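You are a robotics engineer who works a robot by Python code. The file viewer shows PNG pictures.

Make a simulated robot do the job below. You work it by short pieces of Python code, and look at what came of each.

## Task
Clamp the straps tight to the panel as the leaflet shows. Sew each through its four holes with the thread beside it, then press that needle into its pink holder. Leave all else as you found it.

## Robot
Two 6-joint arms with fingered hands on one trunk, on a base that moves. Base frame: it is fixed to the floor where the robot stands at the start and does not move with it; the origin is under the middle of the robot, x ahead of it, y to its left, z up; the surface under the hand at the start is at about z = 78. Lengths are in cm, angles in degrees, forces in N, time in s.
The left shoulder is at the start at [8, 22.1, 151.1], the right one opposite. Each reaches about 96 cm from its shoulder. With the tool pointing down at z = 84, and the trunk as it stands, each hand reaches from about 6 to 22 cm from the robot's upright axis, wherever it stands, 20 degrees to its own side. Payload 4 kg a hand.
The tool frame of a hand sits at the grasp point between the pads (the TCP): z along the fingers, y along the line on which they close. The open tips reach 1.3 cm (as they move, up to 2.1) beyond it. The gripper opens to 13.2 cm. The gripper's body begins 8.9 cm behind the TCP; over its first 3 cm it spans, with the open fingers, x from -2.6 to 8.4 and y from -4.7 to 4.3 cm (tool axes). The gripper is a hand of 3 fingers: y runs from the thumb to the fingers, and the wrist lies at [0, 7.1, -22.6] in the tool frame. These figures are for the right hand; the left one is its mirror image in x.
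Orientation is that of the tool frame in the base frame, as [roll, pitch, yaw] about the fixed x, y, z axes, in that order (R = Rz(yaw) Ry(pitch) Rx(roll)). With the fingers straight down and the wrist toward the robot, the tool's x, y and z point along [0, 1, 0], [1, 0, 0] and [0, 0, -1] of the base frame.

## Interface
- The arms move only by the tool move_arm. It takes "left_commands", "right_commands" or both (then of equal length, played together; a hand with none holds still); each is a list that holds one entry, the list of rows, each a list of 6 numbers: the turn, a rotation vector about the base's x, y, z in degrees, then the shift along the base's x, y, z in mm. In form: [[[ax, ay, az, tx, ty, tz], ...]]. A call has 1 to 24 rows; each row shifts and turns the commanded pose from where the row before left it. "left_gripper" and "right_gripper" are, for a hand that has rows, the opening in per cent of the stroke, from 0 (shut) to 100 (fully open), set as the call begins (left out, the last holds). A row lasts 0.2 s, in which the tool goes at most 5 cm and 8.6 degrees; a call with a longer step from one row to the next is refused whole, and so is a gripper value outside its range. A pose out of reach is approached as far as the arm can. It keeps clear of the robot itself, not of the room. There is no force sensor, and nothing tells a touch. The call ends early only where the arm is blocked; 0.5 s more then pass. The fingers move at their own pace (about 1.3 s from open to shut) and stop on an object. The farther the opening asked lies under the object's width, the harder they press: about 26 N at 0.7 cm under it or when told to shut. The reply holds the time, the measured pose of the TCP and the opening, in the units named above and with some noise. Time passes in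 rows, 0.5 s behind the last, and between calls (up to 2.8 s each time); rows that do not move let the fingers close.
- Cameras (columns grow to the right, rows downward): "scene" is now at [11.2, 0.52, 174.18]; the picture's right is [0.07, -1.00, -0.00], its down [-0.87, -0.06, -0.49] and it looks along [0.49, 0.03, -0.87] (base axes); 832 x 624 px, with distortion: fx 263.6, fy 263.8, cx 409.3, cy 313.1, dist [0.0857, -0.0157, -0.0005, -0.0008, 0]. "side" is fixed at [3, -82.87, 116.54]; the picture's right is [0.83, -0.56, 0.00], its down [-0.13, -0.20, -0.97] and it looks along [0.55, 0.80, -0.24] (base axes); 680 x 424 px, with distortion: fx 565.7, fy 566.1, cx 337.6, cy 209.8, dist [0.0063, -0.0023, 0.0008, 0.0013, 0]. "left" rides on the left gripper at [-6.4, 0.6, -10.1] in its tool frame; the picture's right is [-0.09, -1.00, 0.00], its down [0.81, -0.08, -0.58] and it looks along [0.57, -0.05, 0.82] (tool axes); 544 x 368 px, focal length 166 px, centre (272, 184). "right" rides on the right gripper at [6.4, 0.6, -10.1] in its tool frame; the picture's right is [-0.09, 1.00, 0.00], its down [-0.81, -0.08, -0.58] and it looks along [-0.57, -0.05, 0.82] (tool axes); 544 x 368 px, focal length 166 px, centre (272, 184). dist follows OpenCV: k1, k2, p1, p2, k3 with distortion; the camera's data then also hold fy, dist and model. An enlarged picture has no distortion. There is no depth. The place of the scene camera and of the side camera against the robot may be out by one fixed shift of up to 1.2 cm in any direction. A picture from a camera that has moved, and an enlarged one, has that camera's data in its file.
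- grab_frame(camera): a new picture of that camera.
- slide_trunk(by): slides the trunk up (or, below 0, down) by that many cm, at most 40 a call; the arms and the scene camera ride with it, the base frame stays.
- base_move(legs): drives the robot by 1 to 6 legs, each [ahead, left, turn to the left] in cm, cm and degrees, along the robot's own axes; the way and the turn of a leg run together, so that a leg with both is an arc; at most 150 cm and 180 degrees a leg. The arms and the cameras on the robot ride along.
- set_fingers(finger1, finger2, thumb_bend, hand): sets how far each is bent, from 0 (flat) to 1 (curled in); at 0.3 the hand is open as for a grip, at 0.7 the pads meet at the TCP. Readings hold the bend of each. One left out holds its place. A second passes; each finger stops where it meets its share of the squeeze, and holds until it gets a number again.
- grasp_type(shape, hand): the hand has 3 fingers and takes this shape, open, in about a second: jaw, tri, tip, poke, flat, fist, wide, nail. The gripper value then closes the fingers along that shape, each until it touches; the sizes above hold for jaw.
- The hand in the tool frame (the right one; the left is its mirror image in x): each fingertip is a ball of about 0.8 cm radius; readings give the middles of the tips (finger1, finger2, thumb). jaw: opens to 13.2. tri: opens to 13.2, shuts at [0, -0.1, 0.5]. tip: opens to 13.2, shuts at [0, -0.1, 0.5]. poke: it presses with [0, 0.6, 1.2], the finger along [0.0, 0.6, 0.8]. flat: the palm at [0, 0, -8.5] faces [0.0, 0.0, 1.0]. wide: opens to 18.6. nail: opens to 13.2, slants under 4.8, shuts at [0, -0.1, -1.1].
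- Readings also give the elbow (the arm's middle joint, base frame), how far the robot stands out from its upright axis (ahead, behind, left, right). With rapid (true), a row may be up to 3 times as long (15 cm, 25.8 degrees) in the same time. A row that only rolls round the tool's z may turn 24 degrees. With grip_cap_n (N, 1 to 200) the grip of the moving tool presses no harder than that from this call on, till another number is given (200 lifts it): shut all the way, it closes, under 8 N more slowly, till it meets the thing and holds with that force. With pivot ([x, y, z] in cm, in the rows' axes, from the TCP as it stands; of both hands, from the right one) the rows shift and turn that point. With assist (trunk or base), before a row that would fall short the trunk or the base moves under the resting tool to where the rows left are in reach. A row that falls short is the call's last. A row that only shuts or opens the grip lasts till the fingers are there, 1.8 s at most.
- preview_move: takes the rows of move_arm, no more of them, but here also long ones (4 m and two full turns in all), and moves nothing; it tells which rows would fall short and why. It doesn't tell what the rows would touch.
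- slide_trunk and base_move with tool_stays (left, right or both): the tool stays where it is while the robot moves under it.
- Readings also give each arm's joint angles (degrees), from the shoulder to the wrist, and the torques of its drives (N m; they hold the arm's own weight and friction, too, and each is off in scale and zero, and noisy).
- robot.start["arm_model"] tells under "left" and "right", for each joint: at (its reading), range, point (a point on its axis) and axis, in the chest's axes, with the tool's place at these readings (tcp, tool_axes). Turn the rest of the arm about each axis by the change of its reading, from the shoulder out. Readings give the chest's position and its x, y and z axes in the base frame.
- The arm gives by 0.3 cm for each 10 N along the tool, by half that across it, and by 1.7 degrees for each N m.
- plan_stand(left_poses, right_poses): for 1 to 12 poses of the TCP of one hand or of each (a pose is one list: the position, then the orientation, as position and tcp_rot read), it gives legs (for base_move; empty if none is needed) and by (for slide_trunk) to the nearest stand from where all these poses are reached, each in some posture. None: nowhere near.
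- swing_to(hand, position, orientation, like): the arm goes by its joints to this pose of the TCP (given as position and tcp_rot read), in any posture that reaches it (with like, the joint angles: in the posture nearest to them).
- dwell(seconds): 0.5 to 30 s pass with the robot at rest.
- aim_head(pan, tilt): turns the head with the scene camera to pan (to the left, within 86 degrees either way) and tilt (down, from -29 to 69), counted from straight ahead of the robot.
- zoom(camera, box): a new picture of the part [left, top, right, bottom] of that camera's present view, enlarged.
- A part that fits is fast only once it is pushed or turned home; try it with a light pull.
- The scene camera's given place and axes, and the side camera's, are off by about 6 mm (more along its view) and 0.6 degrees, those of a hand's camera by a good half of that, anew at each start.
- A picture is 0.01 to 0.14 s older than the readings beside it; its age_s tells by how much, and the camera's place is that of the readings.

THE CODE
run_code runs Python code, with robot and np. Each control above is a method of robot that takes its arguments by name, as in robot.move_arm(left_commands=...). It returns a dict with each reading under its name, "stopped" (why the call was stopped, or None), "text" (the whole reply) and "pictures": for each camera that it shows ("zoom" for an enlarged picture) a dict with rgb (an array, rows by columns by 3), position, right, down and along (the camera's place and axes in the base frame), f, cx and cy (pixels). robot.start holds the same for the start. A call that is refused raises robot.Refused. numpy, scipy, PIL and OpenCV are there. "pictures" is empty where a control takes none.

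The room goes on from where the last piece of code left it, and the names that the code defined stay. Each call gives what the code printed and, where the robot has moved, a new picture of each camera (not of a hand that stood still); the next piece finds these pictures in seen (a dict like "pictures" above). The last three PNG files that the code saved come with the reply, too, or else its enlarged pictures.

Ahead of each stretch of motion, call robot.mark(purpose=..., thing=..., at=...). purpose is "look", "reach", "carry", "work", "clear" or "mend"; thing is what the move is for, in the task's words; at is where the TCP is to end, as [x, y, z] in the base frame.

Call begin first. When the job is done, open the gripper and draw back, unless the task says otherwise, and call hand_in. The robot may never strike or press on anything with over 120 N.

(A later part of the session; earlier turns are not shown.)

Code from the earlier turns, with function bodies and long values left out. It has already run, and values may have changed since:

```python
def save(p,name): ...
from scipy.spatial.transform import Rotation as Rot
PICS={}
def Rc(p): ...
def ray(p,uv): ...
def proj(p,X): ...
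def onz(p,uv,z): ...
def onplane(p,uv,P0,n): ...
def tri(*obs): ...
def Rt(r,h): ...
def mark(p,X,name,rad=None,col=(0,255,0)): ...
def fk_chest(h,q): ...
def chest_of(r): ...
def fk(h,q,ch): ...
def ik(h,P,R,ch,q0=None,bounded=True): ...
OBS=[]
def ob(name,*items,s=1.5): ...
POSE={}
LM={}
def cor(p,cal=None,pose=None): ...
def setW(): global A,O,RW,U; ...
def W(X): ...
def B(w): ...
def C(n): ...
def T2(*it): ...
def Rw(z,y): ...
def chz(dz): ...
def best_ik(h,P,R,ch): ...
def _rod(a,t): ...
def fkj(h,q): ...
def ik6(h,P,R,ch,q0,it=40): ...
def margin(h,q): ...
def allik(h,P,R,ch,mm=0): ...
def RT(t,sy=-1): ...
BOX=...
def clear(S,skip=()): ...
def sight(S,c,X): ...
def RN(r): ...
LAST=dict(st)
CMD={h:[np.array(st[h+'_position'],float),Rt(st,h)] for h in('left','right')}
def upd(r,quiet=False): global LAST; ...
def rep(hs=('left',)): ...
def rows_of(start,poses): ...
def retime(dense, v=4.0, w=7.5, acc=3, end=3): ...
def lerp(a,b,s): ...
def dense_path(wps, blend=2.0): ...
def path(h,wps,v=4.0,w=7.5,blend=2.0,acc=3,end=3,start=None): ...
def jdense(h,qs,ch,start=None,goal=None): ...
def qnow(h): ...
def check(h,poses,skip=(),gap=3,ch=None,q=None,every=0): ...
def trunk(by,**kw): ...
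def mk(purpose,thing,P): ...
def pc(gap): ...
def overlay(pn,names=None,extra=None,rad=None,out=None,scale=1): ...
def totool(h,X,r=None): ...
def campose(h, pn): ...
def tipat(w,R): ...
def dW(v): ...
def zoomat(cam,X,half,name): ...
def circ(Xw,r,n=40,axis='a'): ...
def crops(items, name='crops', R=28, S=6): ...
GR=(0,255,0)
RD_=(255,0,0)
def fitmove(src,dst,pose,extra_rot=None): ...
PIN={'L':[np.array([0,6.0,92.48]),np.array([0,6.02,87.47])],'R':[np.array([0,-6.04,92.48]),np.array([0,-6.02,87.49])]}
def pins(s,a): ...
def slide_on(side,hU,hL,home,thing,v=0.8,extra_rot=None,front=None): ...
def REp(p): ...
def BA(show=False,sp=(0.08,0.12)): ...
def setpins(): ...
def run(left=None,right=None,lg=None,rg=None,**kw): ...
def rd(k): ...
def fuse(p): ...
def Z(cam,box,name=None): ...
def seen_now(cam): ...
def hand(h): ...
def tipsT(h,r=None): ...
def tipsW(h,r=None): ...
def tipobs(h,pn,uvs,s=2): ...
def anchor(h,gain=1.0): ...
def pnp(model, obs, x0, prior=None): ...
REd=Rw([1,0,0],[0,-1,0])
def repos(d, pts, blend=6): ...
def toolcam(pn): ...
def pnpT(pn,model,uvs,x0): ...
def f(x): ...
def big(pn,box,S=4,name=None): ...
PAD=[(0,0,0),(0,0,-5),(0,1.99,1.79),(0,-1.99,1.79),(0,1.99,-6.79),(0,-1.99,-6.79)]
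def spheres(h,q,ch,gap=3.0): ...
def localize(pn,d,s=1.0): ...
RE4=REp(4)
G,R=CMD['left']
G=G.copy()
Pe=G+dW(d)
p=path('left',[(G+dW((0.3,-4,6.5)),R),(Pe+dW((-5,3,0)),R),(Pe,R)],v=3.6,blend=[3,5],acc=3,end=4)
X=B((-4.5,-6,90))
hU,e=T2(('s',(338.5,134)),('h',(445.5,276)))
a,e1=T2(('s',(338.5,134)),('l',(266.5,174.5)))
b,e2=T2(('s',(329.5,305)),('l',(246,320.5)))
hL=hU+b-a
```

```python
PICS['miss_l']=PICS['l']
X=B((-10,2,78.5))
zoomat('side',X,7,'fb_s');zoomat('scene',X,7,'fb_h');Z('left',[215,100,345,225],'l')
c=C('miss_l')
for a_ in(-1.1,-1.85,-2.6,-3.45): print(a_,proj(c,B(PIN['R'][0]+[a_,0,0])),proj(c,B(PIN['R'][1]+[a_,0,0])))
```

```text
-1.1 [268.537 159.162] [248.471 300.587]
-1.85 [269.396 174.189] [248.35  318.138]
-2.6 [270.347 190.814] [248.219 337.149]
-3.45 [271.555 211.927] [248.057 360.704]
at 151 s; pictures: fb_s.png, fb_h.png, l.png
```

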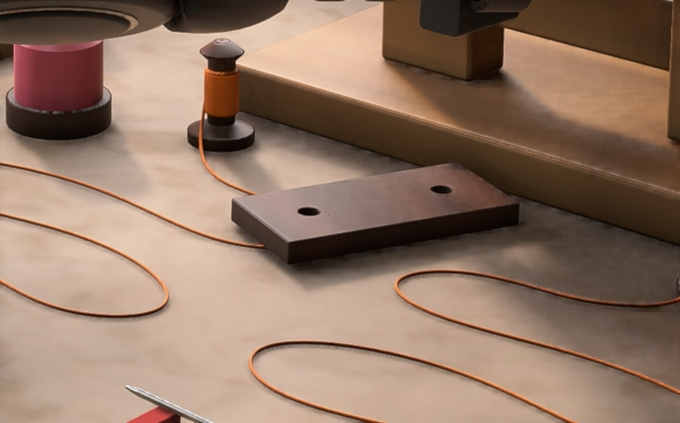

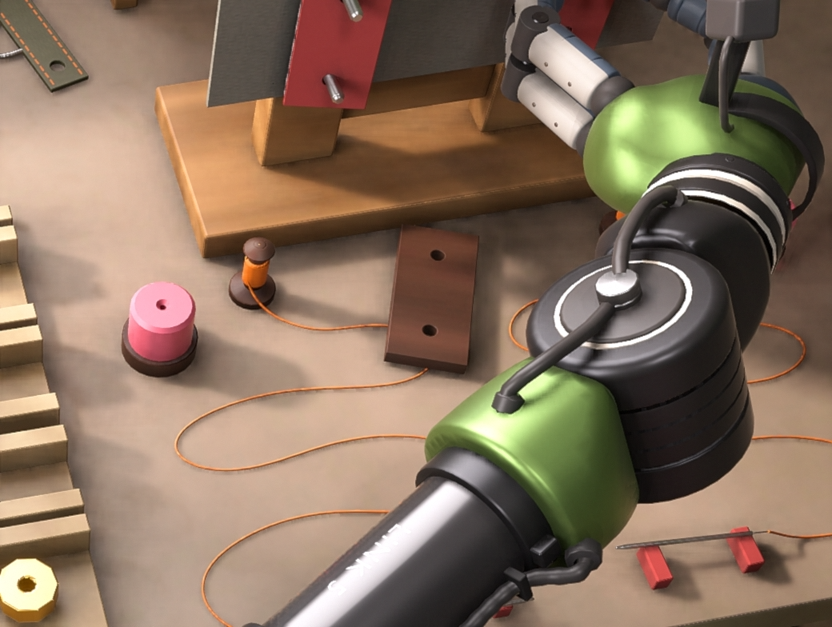

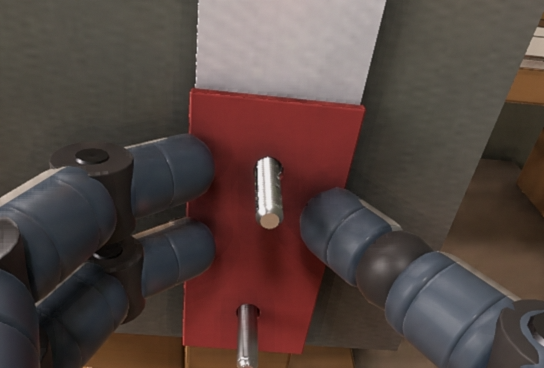

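```python
zoomat('side',B((-3,-6,90)),3,'pr');zoomat('side',B((-3,6,90)),3,'pl')
def pinlines(n):
    w_=W(LM[n]);return [(circ(w_,.2,20),GR),(circ(w_+[.1,0,0],.3,20),RD_),(circ(w_+[1.2,0,0],.3,20),RD_)]
crops([('pr',None,pinlines('RUt')),('pr',None,pinlines('RLt')),('pl',None,pinlines('LUt')),('pl',None,pinlines('LLt'))],R=26,S=8)
crops([('h13',None,pinlines(n)) for n in('RUt','RLt','LUt','LLt')],'c2',R=16,S=10)
print([W(LM[n]) for n in('RUt','RLt','LUt','LLt')])
```

```text
[array([-3.446, -6.056, 92.544]), array([-3.409, -6.041, 87.574]), array([-3.46 ,  5.969, 92.532]), array([-3.435,  5.997, 87.507])]
at 151 s; pictures: pl.png, crops.png, c2.png
```

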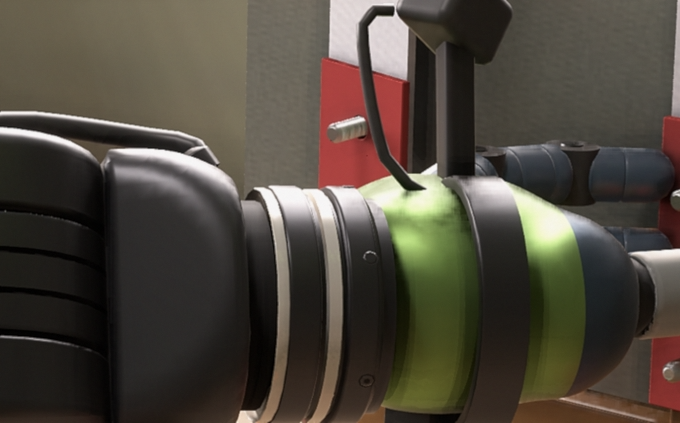

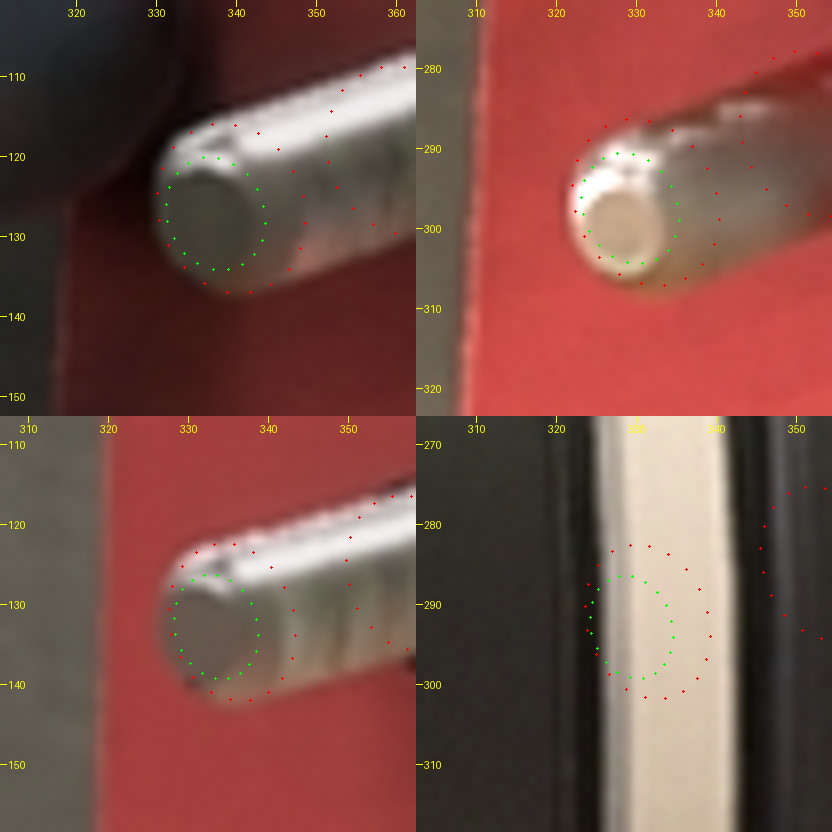

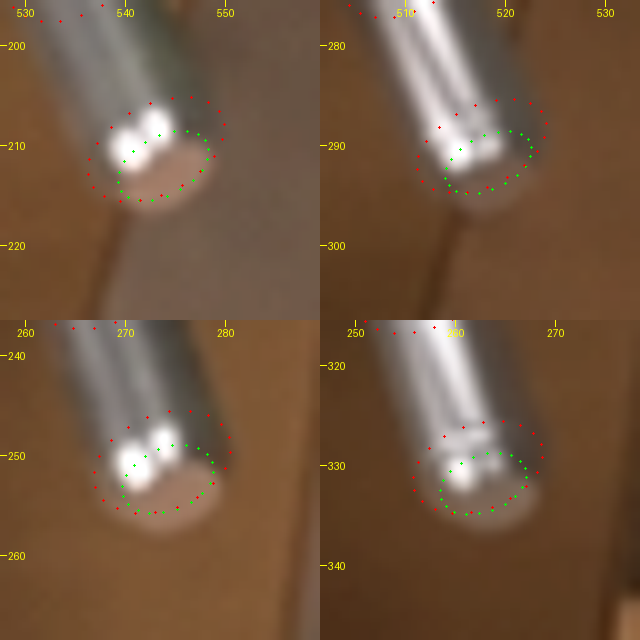

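```python
OBS[:]=[o for o in OBS if o[0] not in('LUt','LLt','RUt','RLt')]
ob('RUt',('pr',(336.3,127.8)),('h13',(543.8,213.2)),('s1',(458.8,186.2)),s=0.6);ob('RLt',('pr',(328.6,299)),('h13',(518.2,293.6)),('s1',(450.8,357.2)),s=0.6)
ob('LUt',('pl',(332,133.8)),('h13',(274.3,254.5)),s=0.6);ob('LLt',('s1',(112.2,278.6)),('h13',(263.5,334)),s=0.6)
ob('RUt',('miss_l',(270,220.5)),s=1)
BA(sp=(0.08,0.1));setpins();print([W(LM[n]) for n in('RUt','RLt','LUt','LLt')]);print(RW.T@POSE[PICS['miss_l']['key']][:3])
c=C('miss_l')
for a_ in(-1.1,-1.85,-2.6,-3.5): print(a_,proj(c,B(PIN['R'][0]+[a_,0,0])),proj(c,B(PIN['R'][1]+[a_,0,0])))
P,R=hand('left');print(W(P))
print('holes at this pose',[W(onplane(c,uv,P+R[:,2]*0.3+R[:,0]*dx,RW[:,0])) for uv,dx in(((266.5,174.5),-1.2),((246,320.5),3.8))])
big('miss_l',(215,130,325,368),4)
```

```text
rms 0.38
scene [-0.487 -0.083 -0.387 -0.15  -0.51   0.731]
side [-0.183  0.139  0.66  -0.193 -0.175 -0.203]
left [-0.332  0.075 -0.15  -0.025  0.138 -0.146]
right [-0.078  0.225 -0.209 -0.361  0.    -0.211]
  worst t0_Lth ('left', 0) [-3.14  -3.754]
  worst pan_UR ('left', 0) [7.258 1.539]
  worst pan_pinU ('left', 0) [ 7.104 -1.628]
[array([-3.506, -6.04 , 92.496]), array([-3.469, -6.03 , 87.494]), array([-3.539,  5.984, 92.48 ]), array([-3.539,  5.99 , 87.449])]
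[ 0.05  -0.005  0.078]
-1.1 [267.169 165.106] [247.525 305.764]
-1.85 [267.964 180.377] [247.372 323.449]
-2.6 [268.843 197.266] [247.206 342.602]
-3.5 [270.03  220.054] [246.989 367.791]
[-2.239 -5.974 91.423]
holes at this pose [array([-1.874, -5.983, 92.665]), array([-2.148, -5.949, 87.934])]
at 151 s; pictures: miss_l_big.png
```

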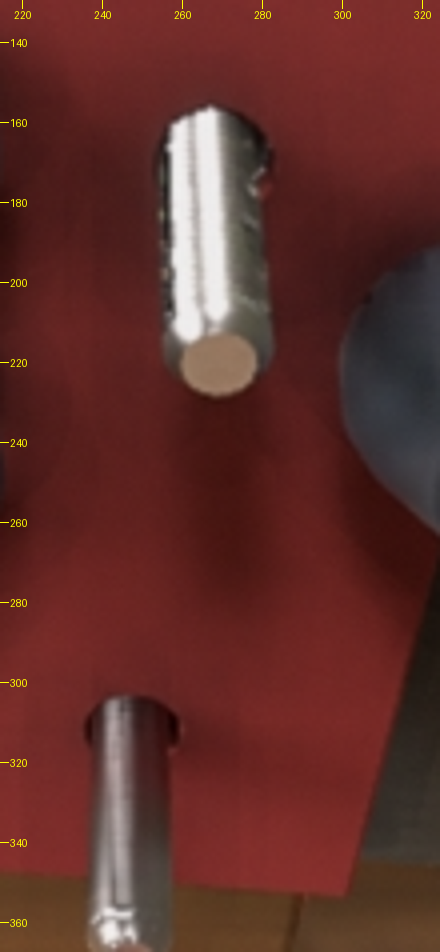

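```python
P,R=CMD['left']
Pg=tipat((-14.27,W(LM['bL_pin'])[1],84.3),RE4);Ppre=Pg-2.5*RE4[:,2]
mk('clear','right red pad',P+dW((-5,0,0)))
p=path('left',[(P+dW((-6,0,0)),R),(B((-15,12,90.5)),RE4),(B((-18.5,25,86.5)),RE4),(Ppre+dW((-0.8,-0.5,0.2)),RE4),(Ppre,RE4)],v=3.8,blend=[3,6,4,1],acc=3,end=3)
check('left',p,gap=5)
mk('reach','left brown bar',Pg)
run(left=p,lg=pc(5.0));rep()
zoomat('side',B((-10,2,78.5)),7,'fb_s2');zoomat('scene',B((-10,2,78.5)),7,'fb_h2');zoomat('left',B((-14.5,30.8,84)),5.5,'l')
```

```text
left 14 rows; ikerr 0.0 joint margin (np.float64(20.0), 0, array([-47.,  34.,  65., -61., -24., 152.])) max step 12 end q [-31. -28. 126. -21. -12. 114.] 
   clear [(0.4, 'pan', 'tip', 0), (0.4, 'redR', 'tip', 0), (1.2, 'sR', 'tip', 0), (1.5, 'r_bL', 'tip', 13)]
left t 155.2 W [-17.36   30.707  84.52 ] meas-cmd [-0.127 -0.137  0.013] [ 0.  -0.1  0. ] gap 4.96 q [-32. -28. 126. -27. -12. 120.]
at 155 s; pictures: scene, left, side, fb_s2.png, fb_h2.png, l.png
```

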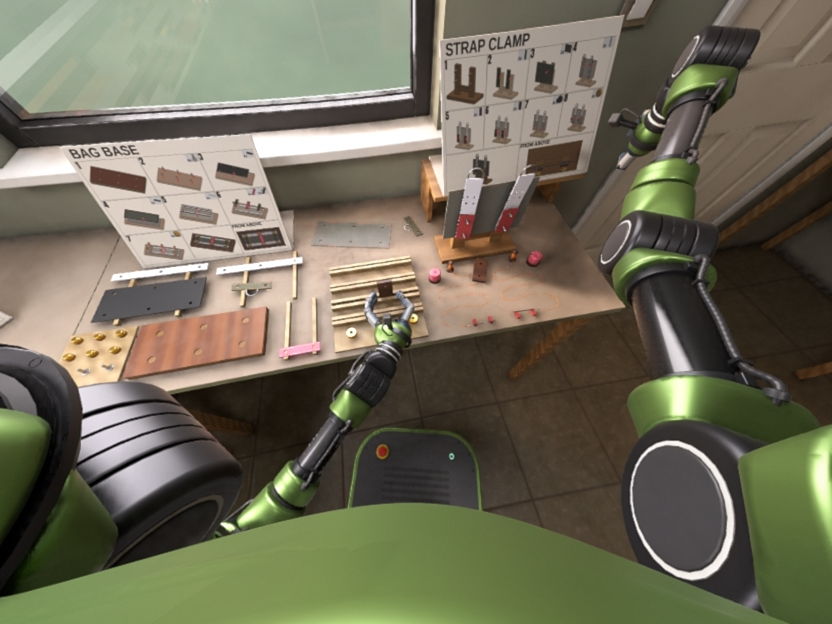

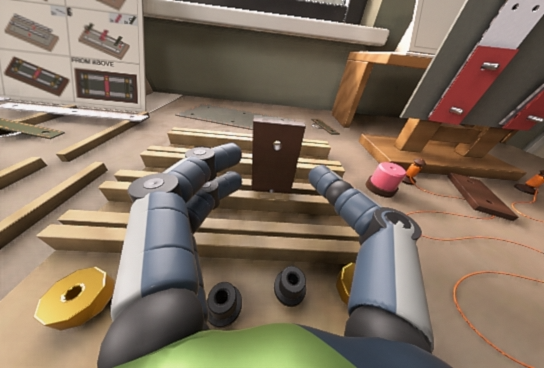

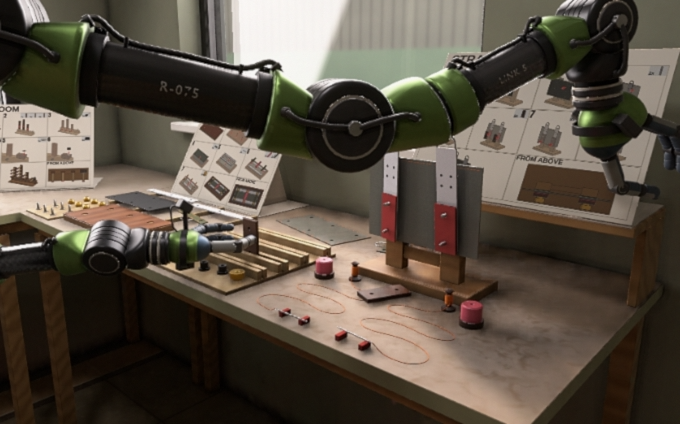

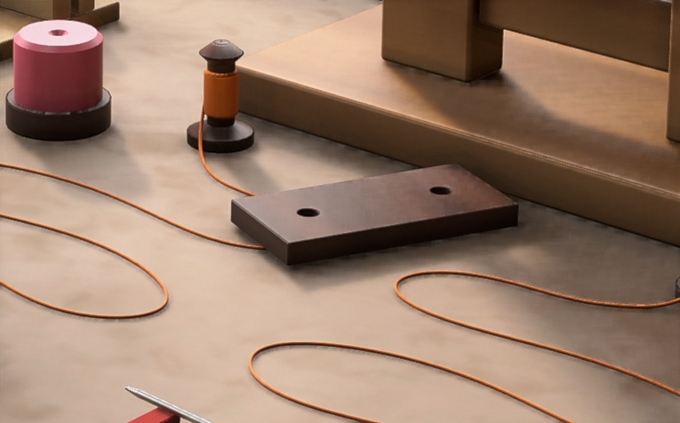

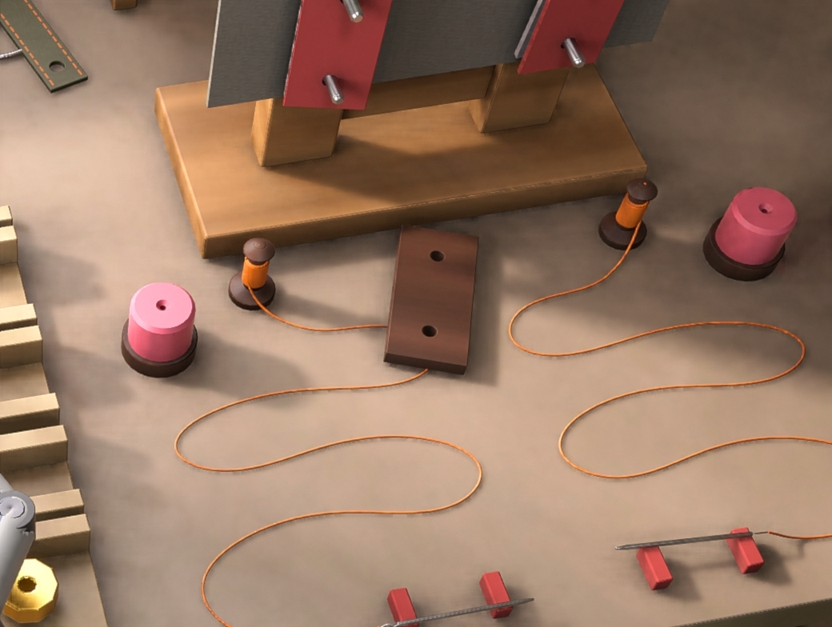

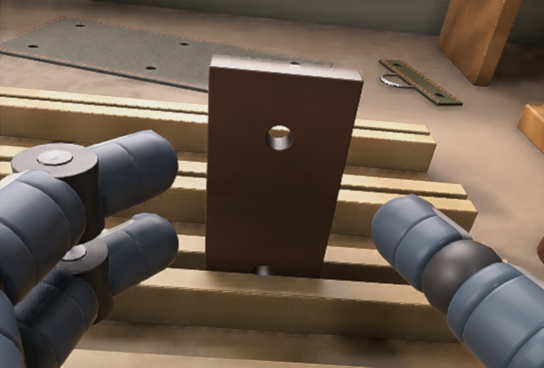

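```python
PICS['lb']=PICS['l']
zoomat('side',B((-1,0,94)),11,'s');zoomat('scene',B((-1,0,95)),8,'h');zoomat('side',B((-2,-6,90)),5,'s2_')
```

```text
at 155 s; pictures: s.png, h.png, s2_.png
```

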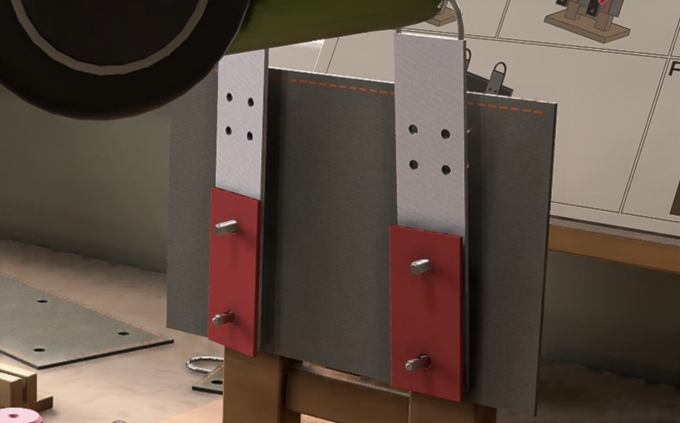

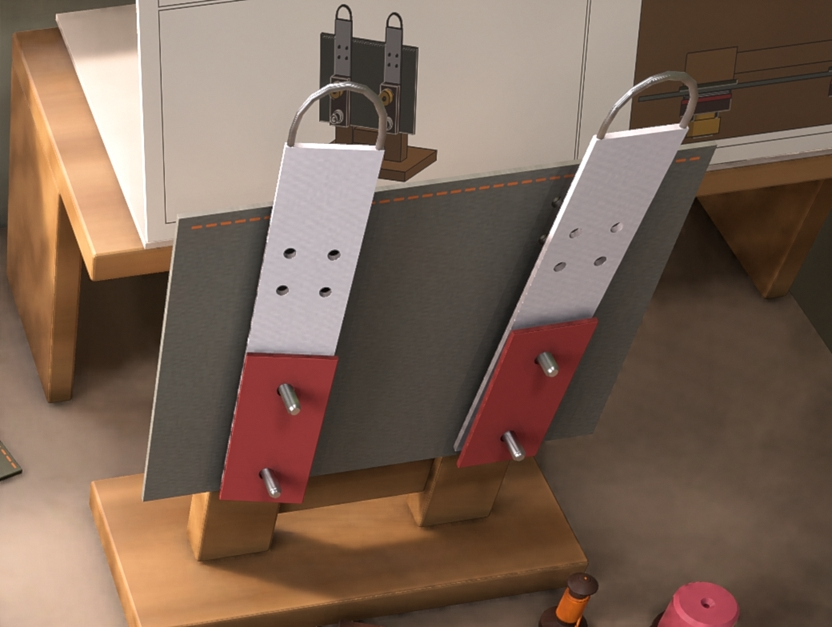

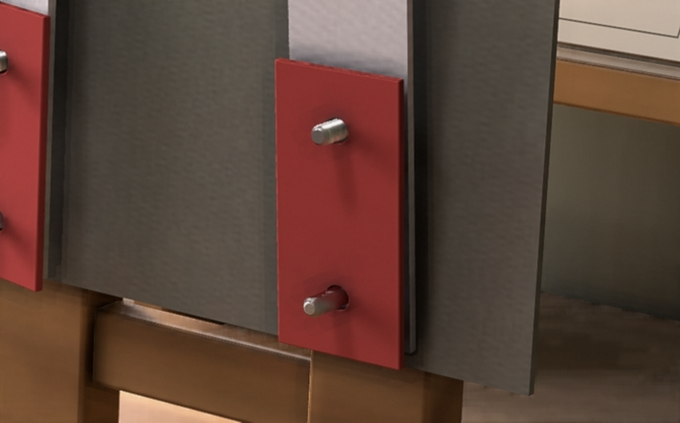

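```python
localize('lb',dict(bL_pin=(279,137.5),tab2=(440.5,95.5),tab1=(397,65),gp1=(295.5,63.5)),s=0.7)
anchor('left')
run(left=path('left',[(Pg-1.6*RE4[:,2],RE4),(Pg,RE4)],v=1.3,acc=2,end=2,blend=0.5));rep()
run(left=[tuple(CMD['left'])],lg=0,grip_cap_n=9);rep();print(LAST['left_fingertips'])
Z('left',[215,100,345,225],'l1_')
G,R=CMD['left'];G=G.copy()
d=np.array([-4.75,5.985,92.5])-W(LM['bL_pin']);Pe=G+dW(d)
mk('carry','left brown bar',Pe)
run(left=path('left',[(G+dW((0,0,3.0)),R)],v=1.5,acc=2,end=1));rep();print(LAST['left_fingertips'])
Z('left',[215,100,345,225],'l')
```

```text
loc [-0.021  0.065 -0.002] [-0.004 -0.093  0.029] res [-0.2  0.2 -0.2 -0.1  0.9 -0.7 -0.6  0.1]
left t 156.3 W [-14.539  30.828  84.35 ] meas-cmd [ 0.199 -0.016  0.017] [ 0.  -0.1  0. ] gap 4.96 q [-27. -25. 124.  -2. -12.  94.]
left t 157.5 W [-14.561  30.823  84.33 ] meas-cmd [ 0.178 -0.021 -0.003] [ 0.  -0.1  0. ] gap 3.68 q [-27. -25. 124.  -2. -12.  94.]
[[-1.14, 2.6, 0.51], [1.25, 2.6, 0.55], [0.05, -2.77, 0.36]]
left t 158.6 W [-14.686  30.988  87.37 ] meas-cmd [0.053 0.144 0.037] [ 0. -0.  0.] gap 3.69 q [-26. -25. 129.  -1. -17.  93.]
[[-1.14, 2.6, 0.51], [1.25, 2.6, 0.55], [0.05, -2.77, 0.36]]
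at 159 s; pictures: scene, left, side, l1_.png, l.png
```

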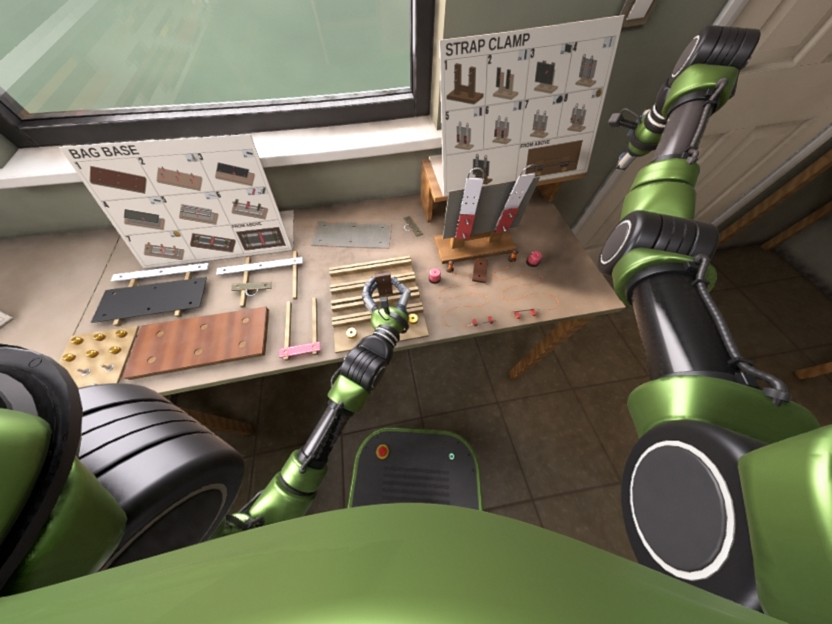

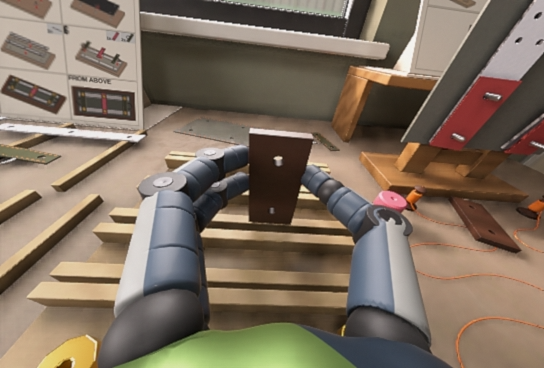

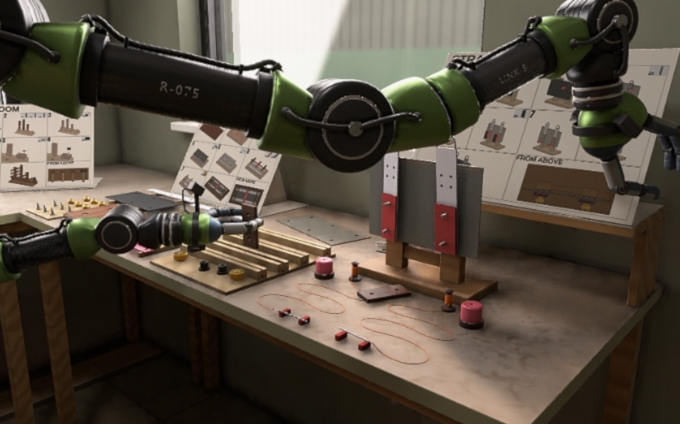

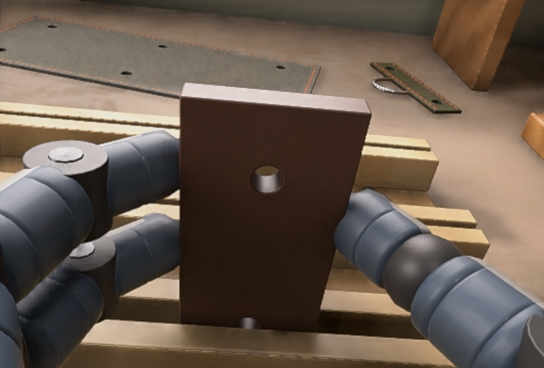

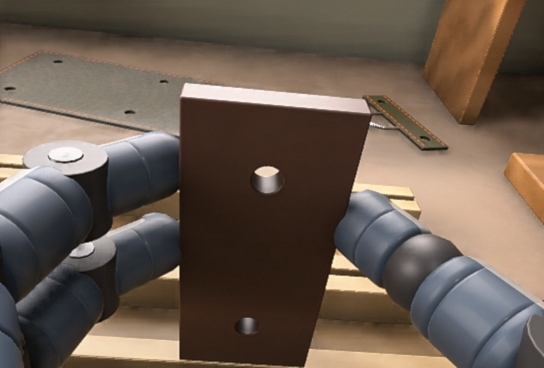

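```python
BOX.pop('r_bL');Pe=Pe+dW((-0.1,0,0))
p=path('left',[(G+dW((0.3,-4,6.3)),R),(Pe+dW((-4.5,3,0)),R),(Pe,R)],v=3.4,blend=[3,4],acc=3,end=4)
check('left',p,gap=3.7)
run(left=p);rep();print(LAST['left_fingertips'])
X=B((-4.5,6,90))
zoomat('side',X,6,'s');Z('left',[215,100,345,225],'l');zoomat('scene',X,5.5,'h')
```

```text
left 11 rows; ikerr 0.0 joint margin (np.float64(18.0), 1, array([-31., -20., 129., -12., -22., 104.])) max step 7 end q [-42.  16.  93. -36. -27. 127.] 
   clear [(0.3, 'redL', 'tip', 10), (2.0, 'pan', 'tip', 10), (2.1, 'sL', 'tip', 10), (4.3, 'nuts', 'box', 0)]
left t 161.5 W [-4.955  5.946 91.22 ] meas-cmd [ 0.046 -0.039 -0.031] [ 0.  -0.1  0. ] gap 3.69 q [-42.  15.  94. -36. -27. 126.]
[[-1.14, 2.6, 0.51], [1.25, 2.6, 0.55], [0.05, -2.77, 0.36]]
at 162 s; pictures: scene, left, side, s.png, l.png, h.png
```

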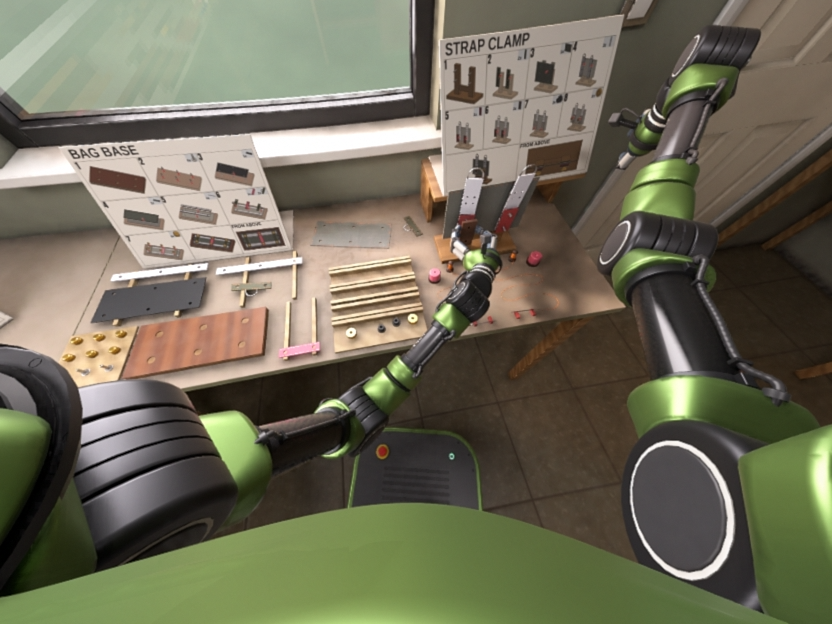

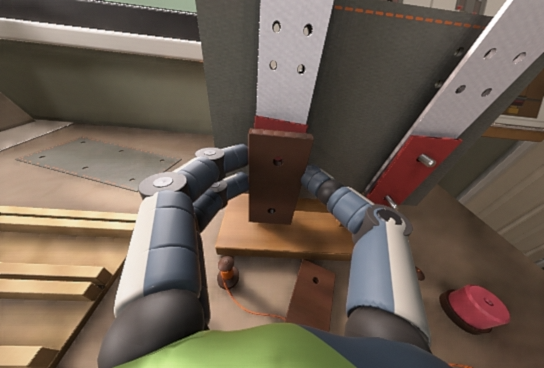

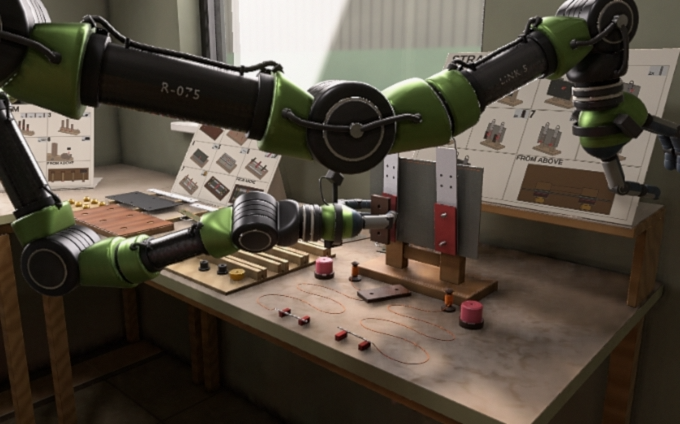

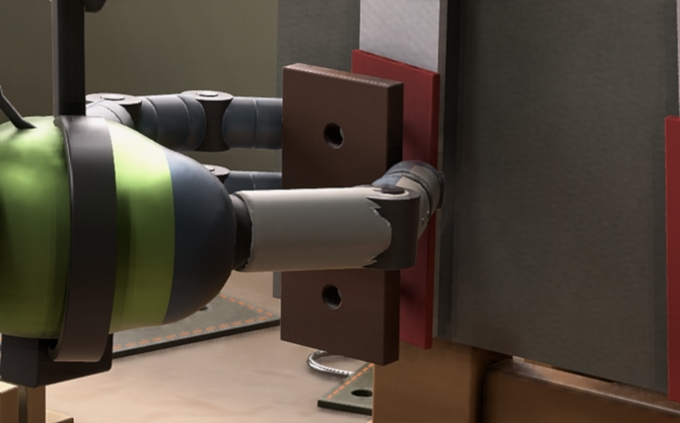

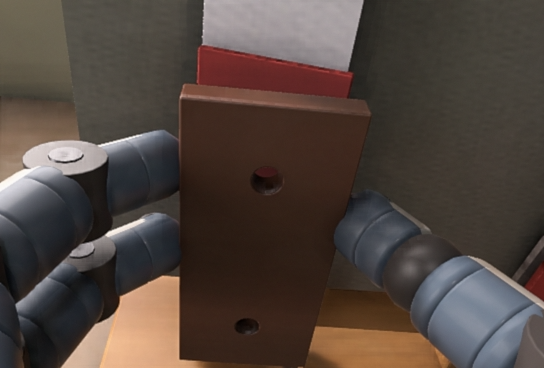

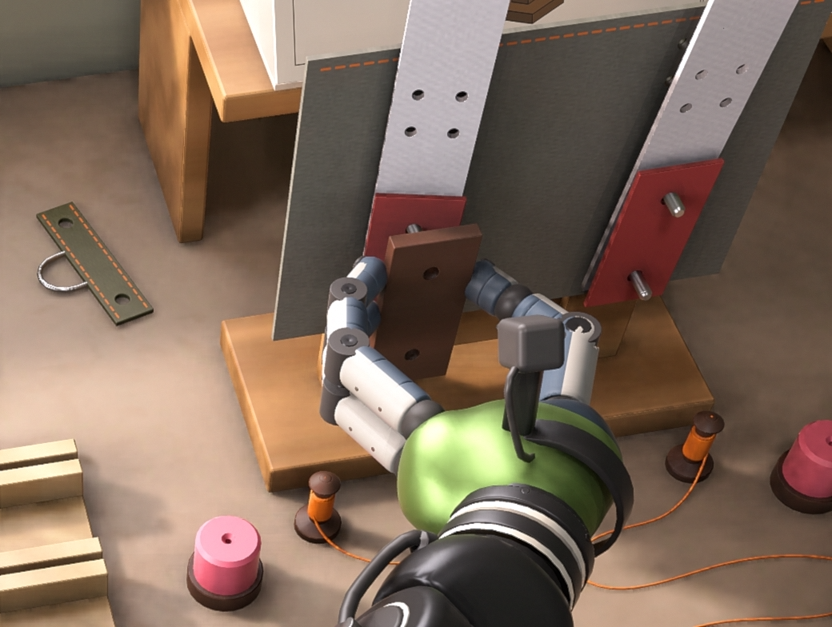

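```python
localize('h',dict(holdL=(227,539),tab2=(122,298),tab1=(66,222.5),RUt=(678.3,212.5),RLt=(646,296)),s=1.0)
hU,e1=T2(('s',(333.7,135.3)),('h',(431,273.5)));hL,e2=T2(('s',(331.5,296.5)),('h',(412,354.7)));print(hU,e1,hL,e2,PIN['L'])
print(T2(('s',(283,69)),('h',(388,247))),T2(('s',(388,88)),('h',(482,235))))
crops([(pn,None,[(circ(h,.37),GR)]) for pn in('s','h') for h in(hU,hL)],R=22,S=8)
crops([('h',None,pinlines(n)[:1]) for n in('RUt','RLt')],'c2',R=16,S=10)
```

```text
loc [-0.015 -0.014 -0.024] [ 0.004  0.02  -0.006] res [ 0.5 -0.8  0.5  0.9 -0.9 -0.6  0.3  0.5 -0.4  0.2]
[-4.925  5.989 92.429] [0.004 0.004] [-4.878  5.977 87.425] [0.001 0.001] [array([ 0.   ,  5.984, 92.48 ]), array([ 0.   ,  5.99 , 87.449])]
(array([-4.678,  8.157, 94.087]), array([0.001, 0.001])) (array([-4.902,  4.02 , 94.191]), array([0.017, 0.017]))
at 162 s; pictures: crops.png, c2.png
```

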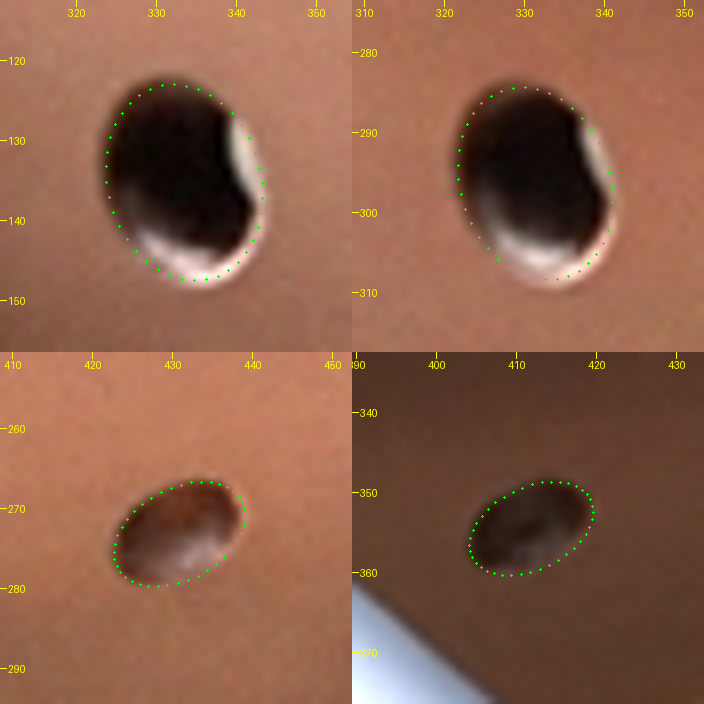

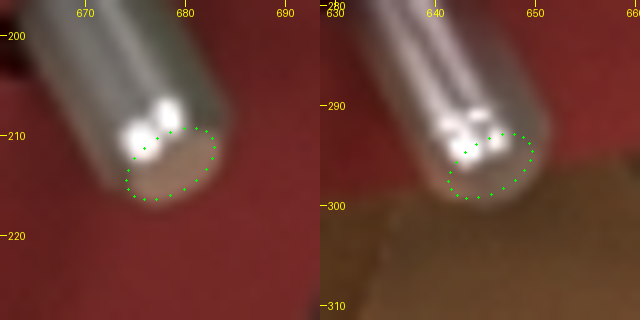

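```python
P,R=CMD['left'];P1=P+dW((1.05,0,0.035))
mk('carry','left brown bar',P+dW((3.0,0,0)))
run(left=path('left',[(P1,R)],v=0.4,acc=1,end=2));rep();print(LAST['left_fingertips'])
zoomat('side',X,6,'s');Z('left',[215,100,345,225],'l')
```

```text
left t 162.6 W [-3.814  5.851 91.27 ] meas-cmd [ 0.136 -0.134 -0.016] [ 0.  -0.1  0. ] gap 3.69 q [-41.  16.  93. -35. -27. 125.]
[[-1.14, 2.6, 0.51], [1.25, 2.6, 0.55], [0.05, -2.77, 0.36]]
at 163 s; pictures: scene, left, side, s.png, l.png
```

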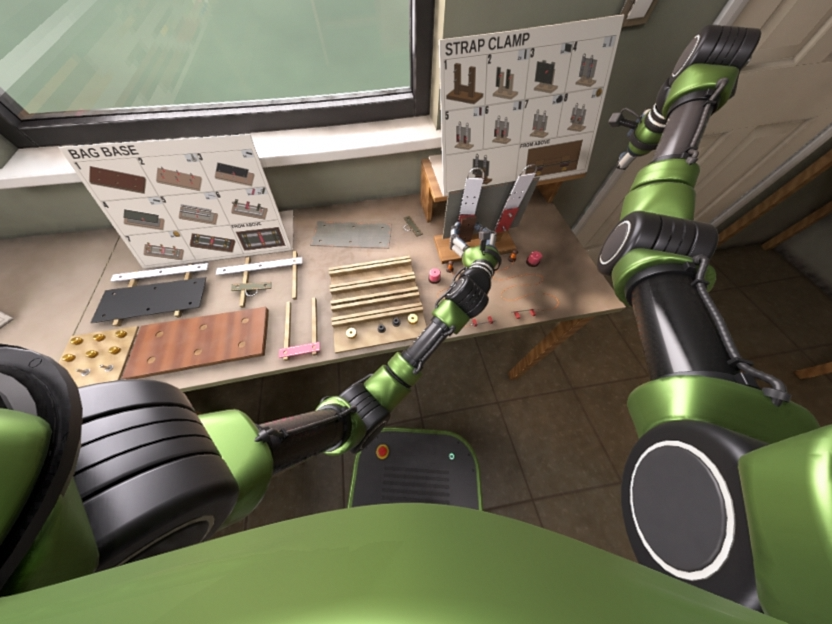

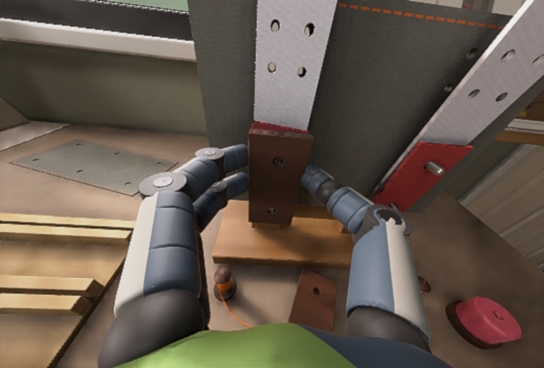

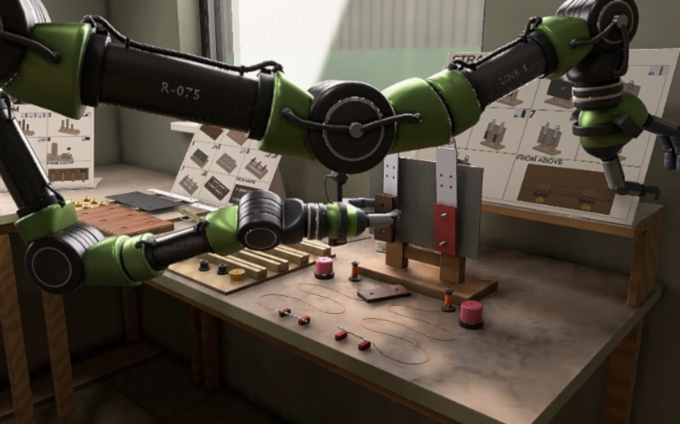

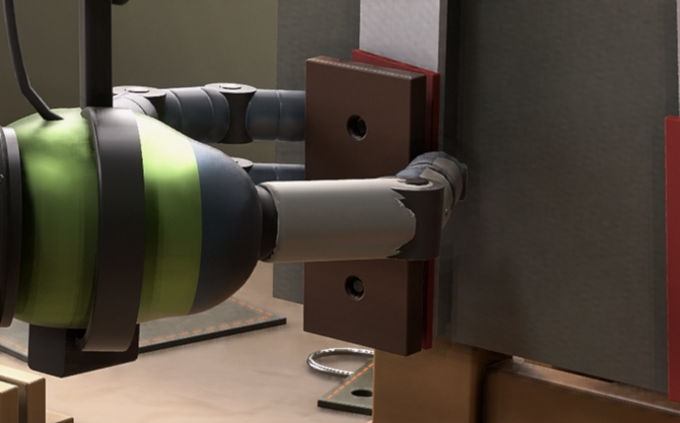

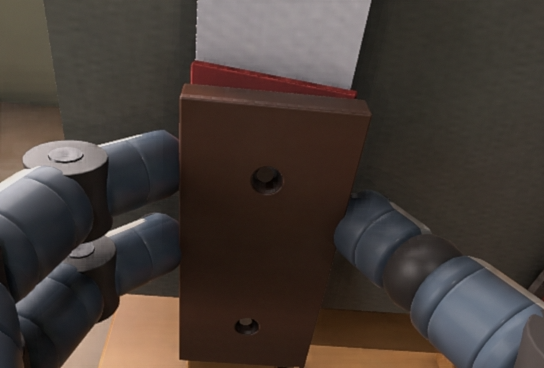

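```python
P,R=CMD['left'];P1=P+dW((1.9,0,0))
run(left=path('left',[(P1,R)],v=0.5,acc=1,end=2));rep();print(LAST['left_fingertips'])
zoomat('side',B((-1,0,92)),8,'s');Z('left',[215,100,345,225],'l')
```

```text
left t 163.8 W [-2.345  5.964 91.22 ] meas-cmd [-0.295 -0.021 -0.066] [ 0.  -0.1  0.1] gap 3.71 q [-40.  18.  91. -33. -25. 123.]
[[-1.2, 2.59, 0.42], [1.25, 2.6, 0.55], [0.05, -2.77, 0.36]]
at 164 s; pictures: scene, left, side, s.png, l.png
```

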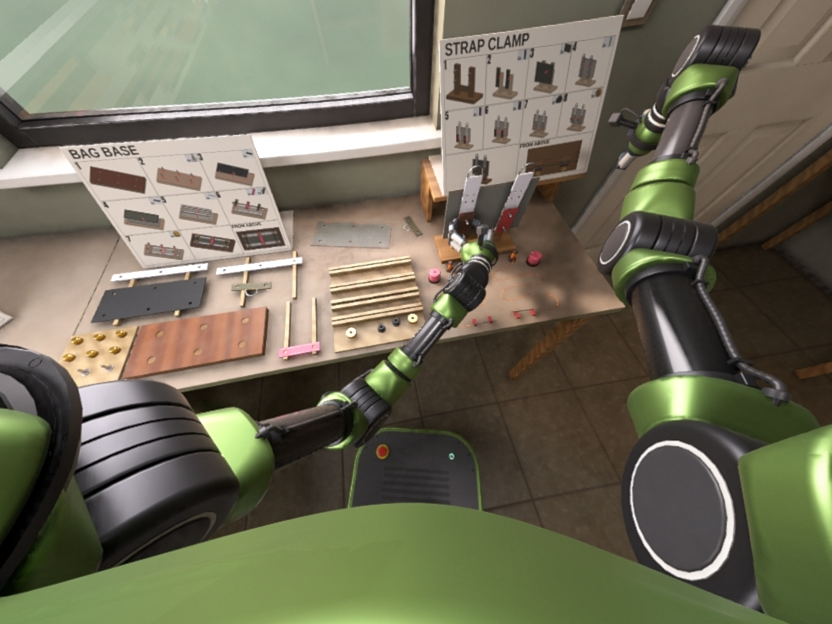

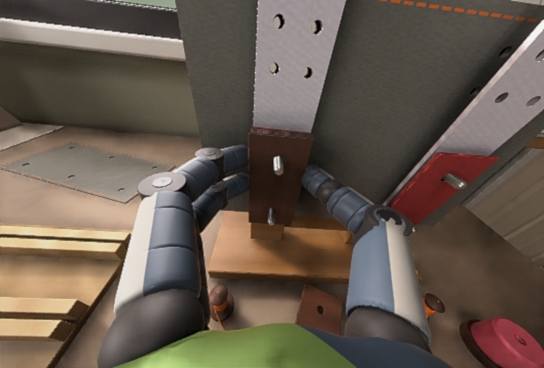

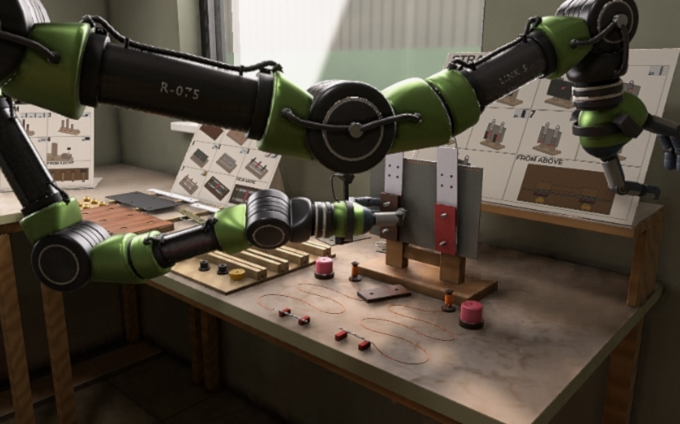

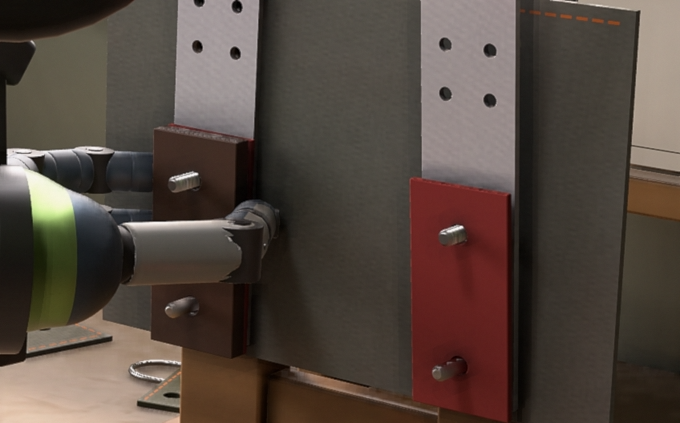

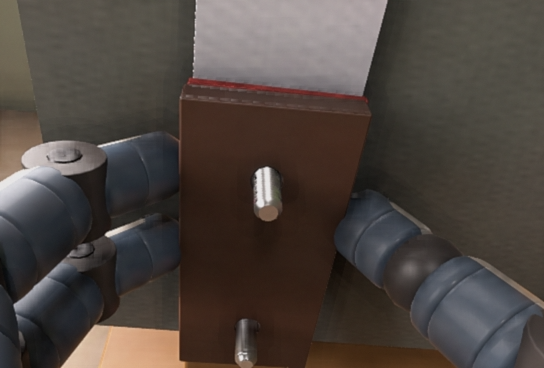

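```python
BOX['redL']=((-3.5,-0.8),(4.0,8.0),(85.7,94.3));BOX['sR']=((-4.6,-0.6),(-7.95,-4.05),(96,106.9))
Xf=pnp(PAD,[('fb_s2',0,(440,191)),('fb_s2',1,(308,212.5)),('fb_h2',0,(436.5,255.5)),('fb_h2',1,(429,330.5)),('fb_s2',4,(231,199)),('fb_s2',5,(289,241)),('fb_s2',3,(518,203)),('fb_s2',2,(456,163)),('fb_h2',4,(385,354)),('fb_h2',5,(466,366)),('fb_h2',3,(478,236)),('fb_h2',2,(402,227))],[-7,1,78.8,0,90,0])
print(Xf);l=Xf[0]-Xf[1];l/=np.linalg.norm(l);w=Xf[2]-Xf[3];w/=np.linalg.norm(w);n=np.cross(l,w);fc=(Xf[0]+Xf[1])/2;print(l,w,n,fc)
print('bottom corners',T2(('fb_s2',(288,265)),('fb_h2',(464,374))),'thread',W(onz(C('fb_h2'),(386,326),78.1)),W(onz(C('fb_h2'),(426,370),78.1)))
Rb=Rw([0,0,-1],-w);RDm=Rw([0,0,-1],[0,-1,0])
def chat(x,y,z,yaw=0): return (np.array([x,y,z],float),Rot.from_euler('z',yaw,degrees=True).as_matrix())
tests=[('bar',fc+[0,0,0.5],Rb),('barup',fc+[-2,0,8],Rb),('EdR',(-5,-6,90),REd),('EdR0',(-2,-6,90),REd),('capL',(-23.7,33.7,80.5),RDm),('capLup',(-23.7,33.7,86),RDm),('nutL',(-23.7,41.7,80.3),RDm),('nutLup',(-23.7,41.7,86),RDm),('nutR',(-22.6,24.9,80.3),RDm)]+[('n%d%s'%(r_,s_),(-3.5,u_,92.5),RN(r_)) for s_,u_ in(('L',6),('R',-6)) for r_ in(20,200)]+[('cap'+s_,(-3,u_,87.5),RN(110)) for s_,u_ in(('L',6),('R',-6))]
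for bx,by,bz in[(0,-6,128),(0,-12,128),(0,-12,122),(-3,-14,126),(2,-10,130)]:
    c_=chat(bx,by,bz);o=[]
    for nm,w_,R_ in tests:
        qs=[q for q in allik('left',B(w_),R_,c_) if q[4]<0];o.append(nm+':'+('%d/%d'%(margin('left',qs[0]),qs[0][4]) if qs else '--'))
    print(bx,by,bz,' '.join(o))
```

```text
pnp [ -6.871   0.24   78.796  17.437  89.963 -18.246] res 1.64
[[ -6.871   0.24   78.796]
 [-11.484   2.168  78.894]
 [ -4.453   1.386  78.735]
 [ -5.987  -2.286  78.787]
 [-12.368   4.694  78.903]
 [-13.902   1.022  78.954]]
[ 0.922 -0.386 -0.02 ] [ 0.385  0.923 -0.013] [0.023 0.004 1.   ] [-9.177  1.204 78.845]
bottom corners (array([-13.897,   0.981,  78.185]), array([0.037, 0.037])) thread [-10.183   3.827  78.1  ] [-13.206   2.69   78.1  ]
0 -6 128 bar:6/-108 barup:-- EdR:12/-102 EdR0:-- capL:-- capLup:-- nutL:-- nutLup:-- nutR:-- n20L:47/-26 n200L:22/-92 n20R:61/-26 n200R:12/-102 capL:37/-77 capR:37/-77
0 -12 128 bar:5/-109 barup:-- EdR:16/-98 EdR0:19/-95 capL:-- capLup:-- nutL:4/-110 nutLup:-- nutR:-- n20L:42/-26 n200L:28/-86 n20R:57/-25 n200R:18/-96 capL:40/-74 capR:37/-77
0 -12 122 bar:-- barup:-- EdR:16/-98 EdR0:19/-95 capL:-- capLup:-- nutL:-- nutLup:-- nutR:-- n20L:34/-36 n200L:30/-84 n20R:49/-34 n200R:20/-94 capL:33/-81 capR:31/-83
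-3 -14 126 bar:7/-107 barup:-- EdR:20/-94 EdR0:22/-92 capL:-- capLup:-- nutL:3/-111 nutLup:-- nutR:-- n20L:43/-30 n200L:32/-82 n20R:57/-26 n200R:22/-92 capL:41/-73 capR:39/-75
2 -10 130 bar:5/-109 barup:-- EdR:13/-101 EdR0:16/-98 capL:-- capLup:-- nutL:5/-109 nutLup:-- nutR:-- n20L:43/-23 n200L:24/-90 n20R:59/-24 n200R:14/-100 capL:40/-74 capR:37/-77
at 164 s; pictures: none, as the robot has not moved
```

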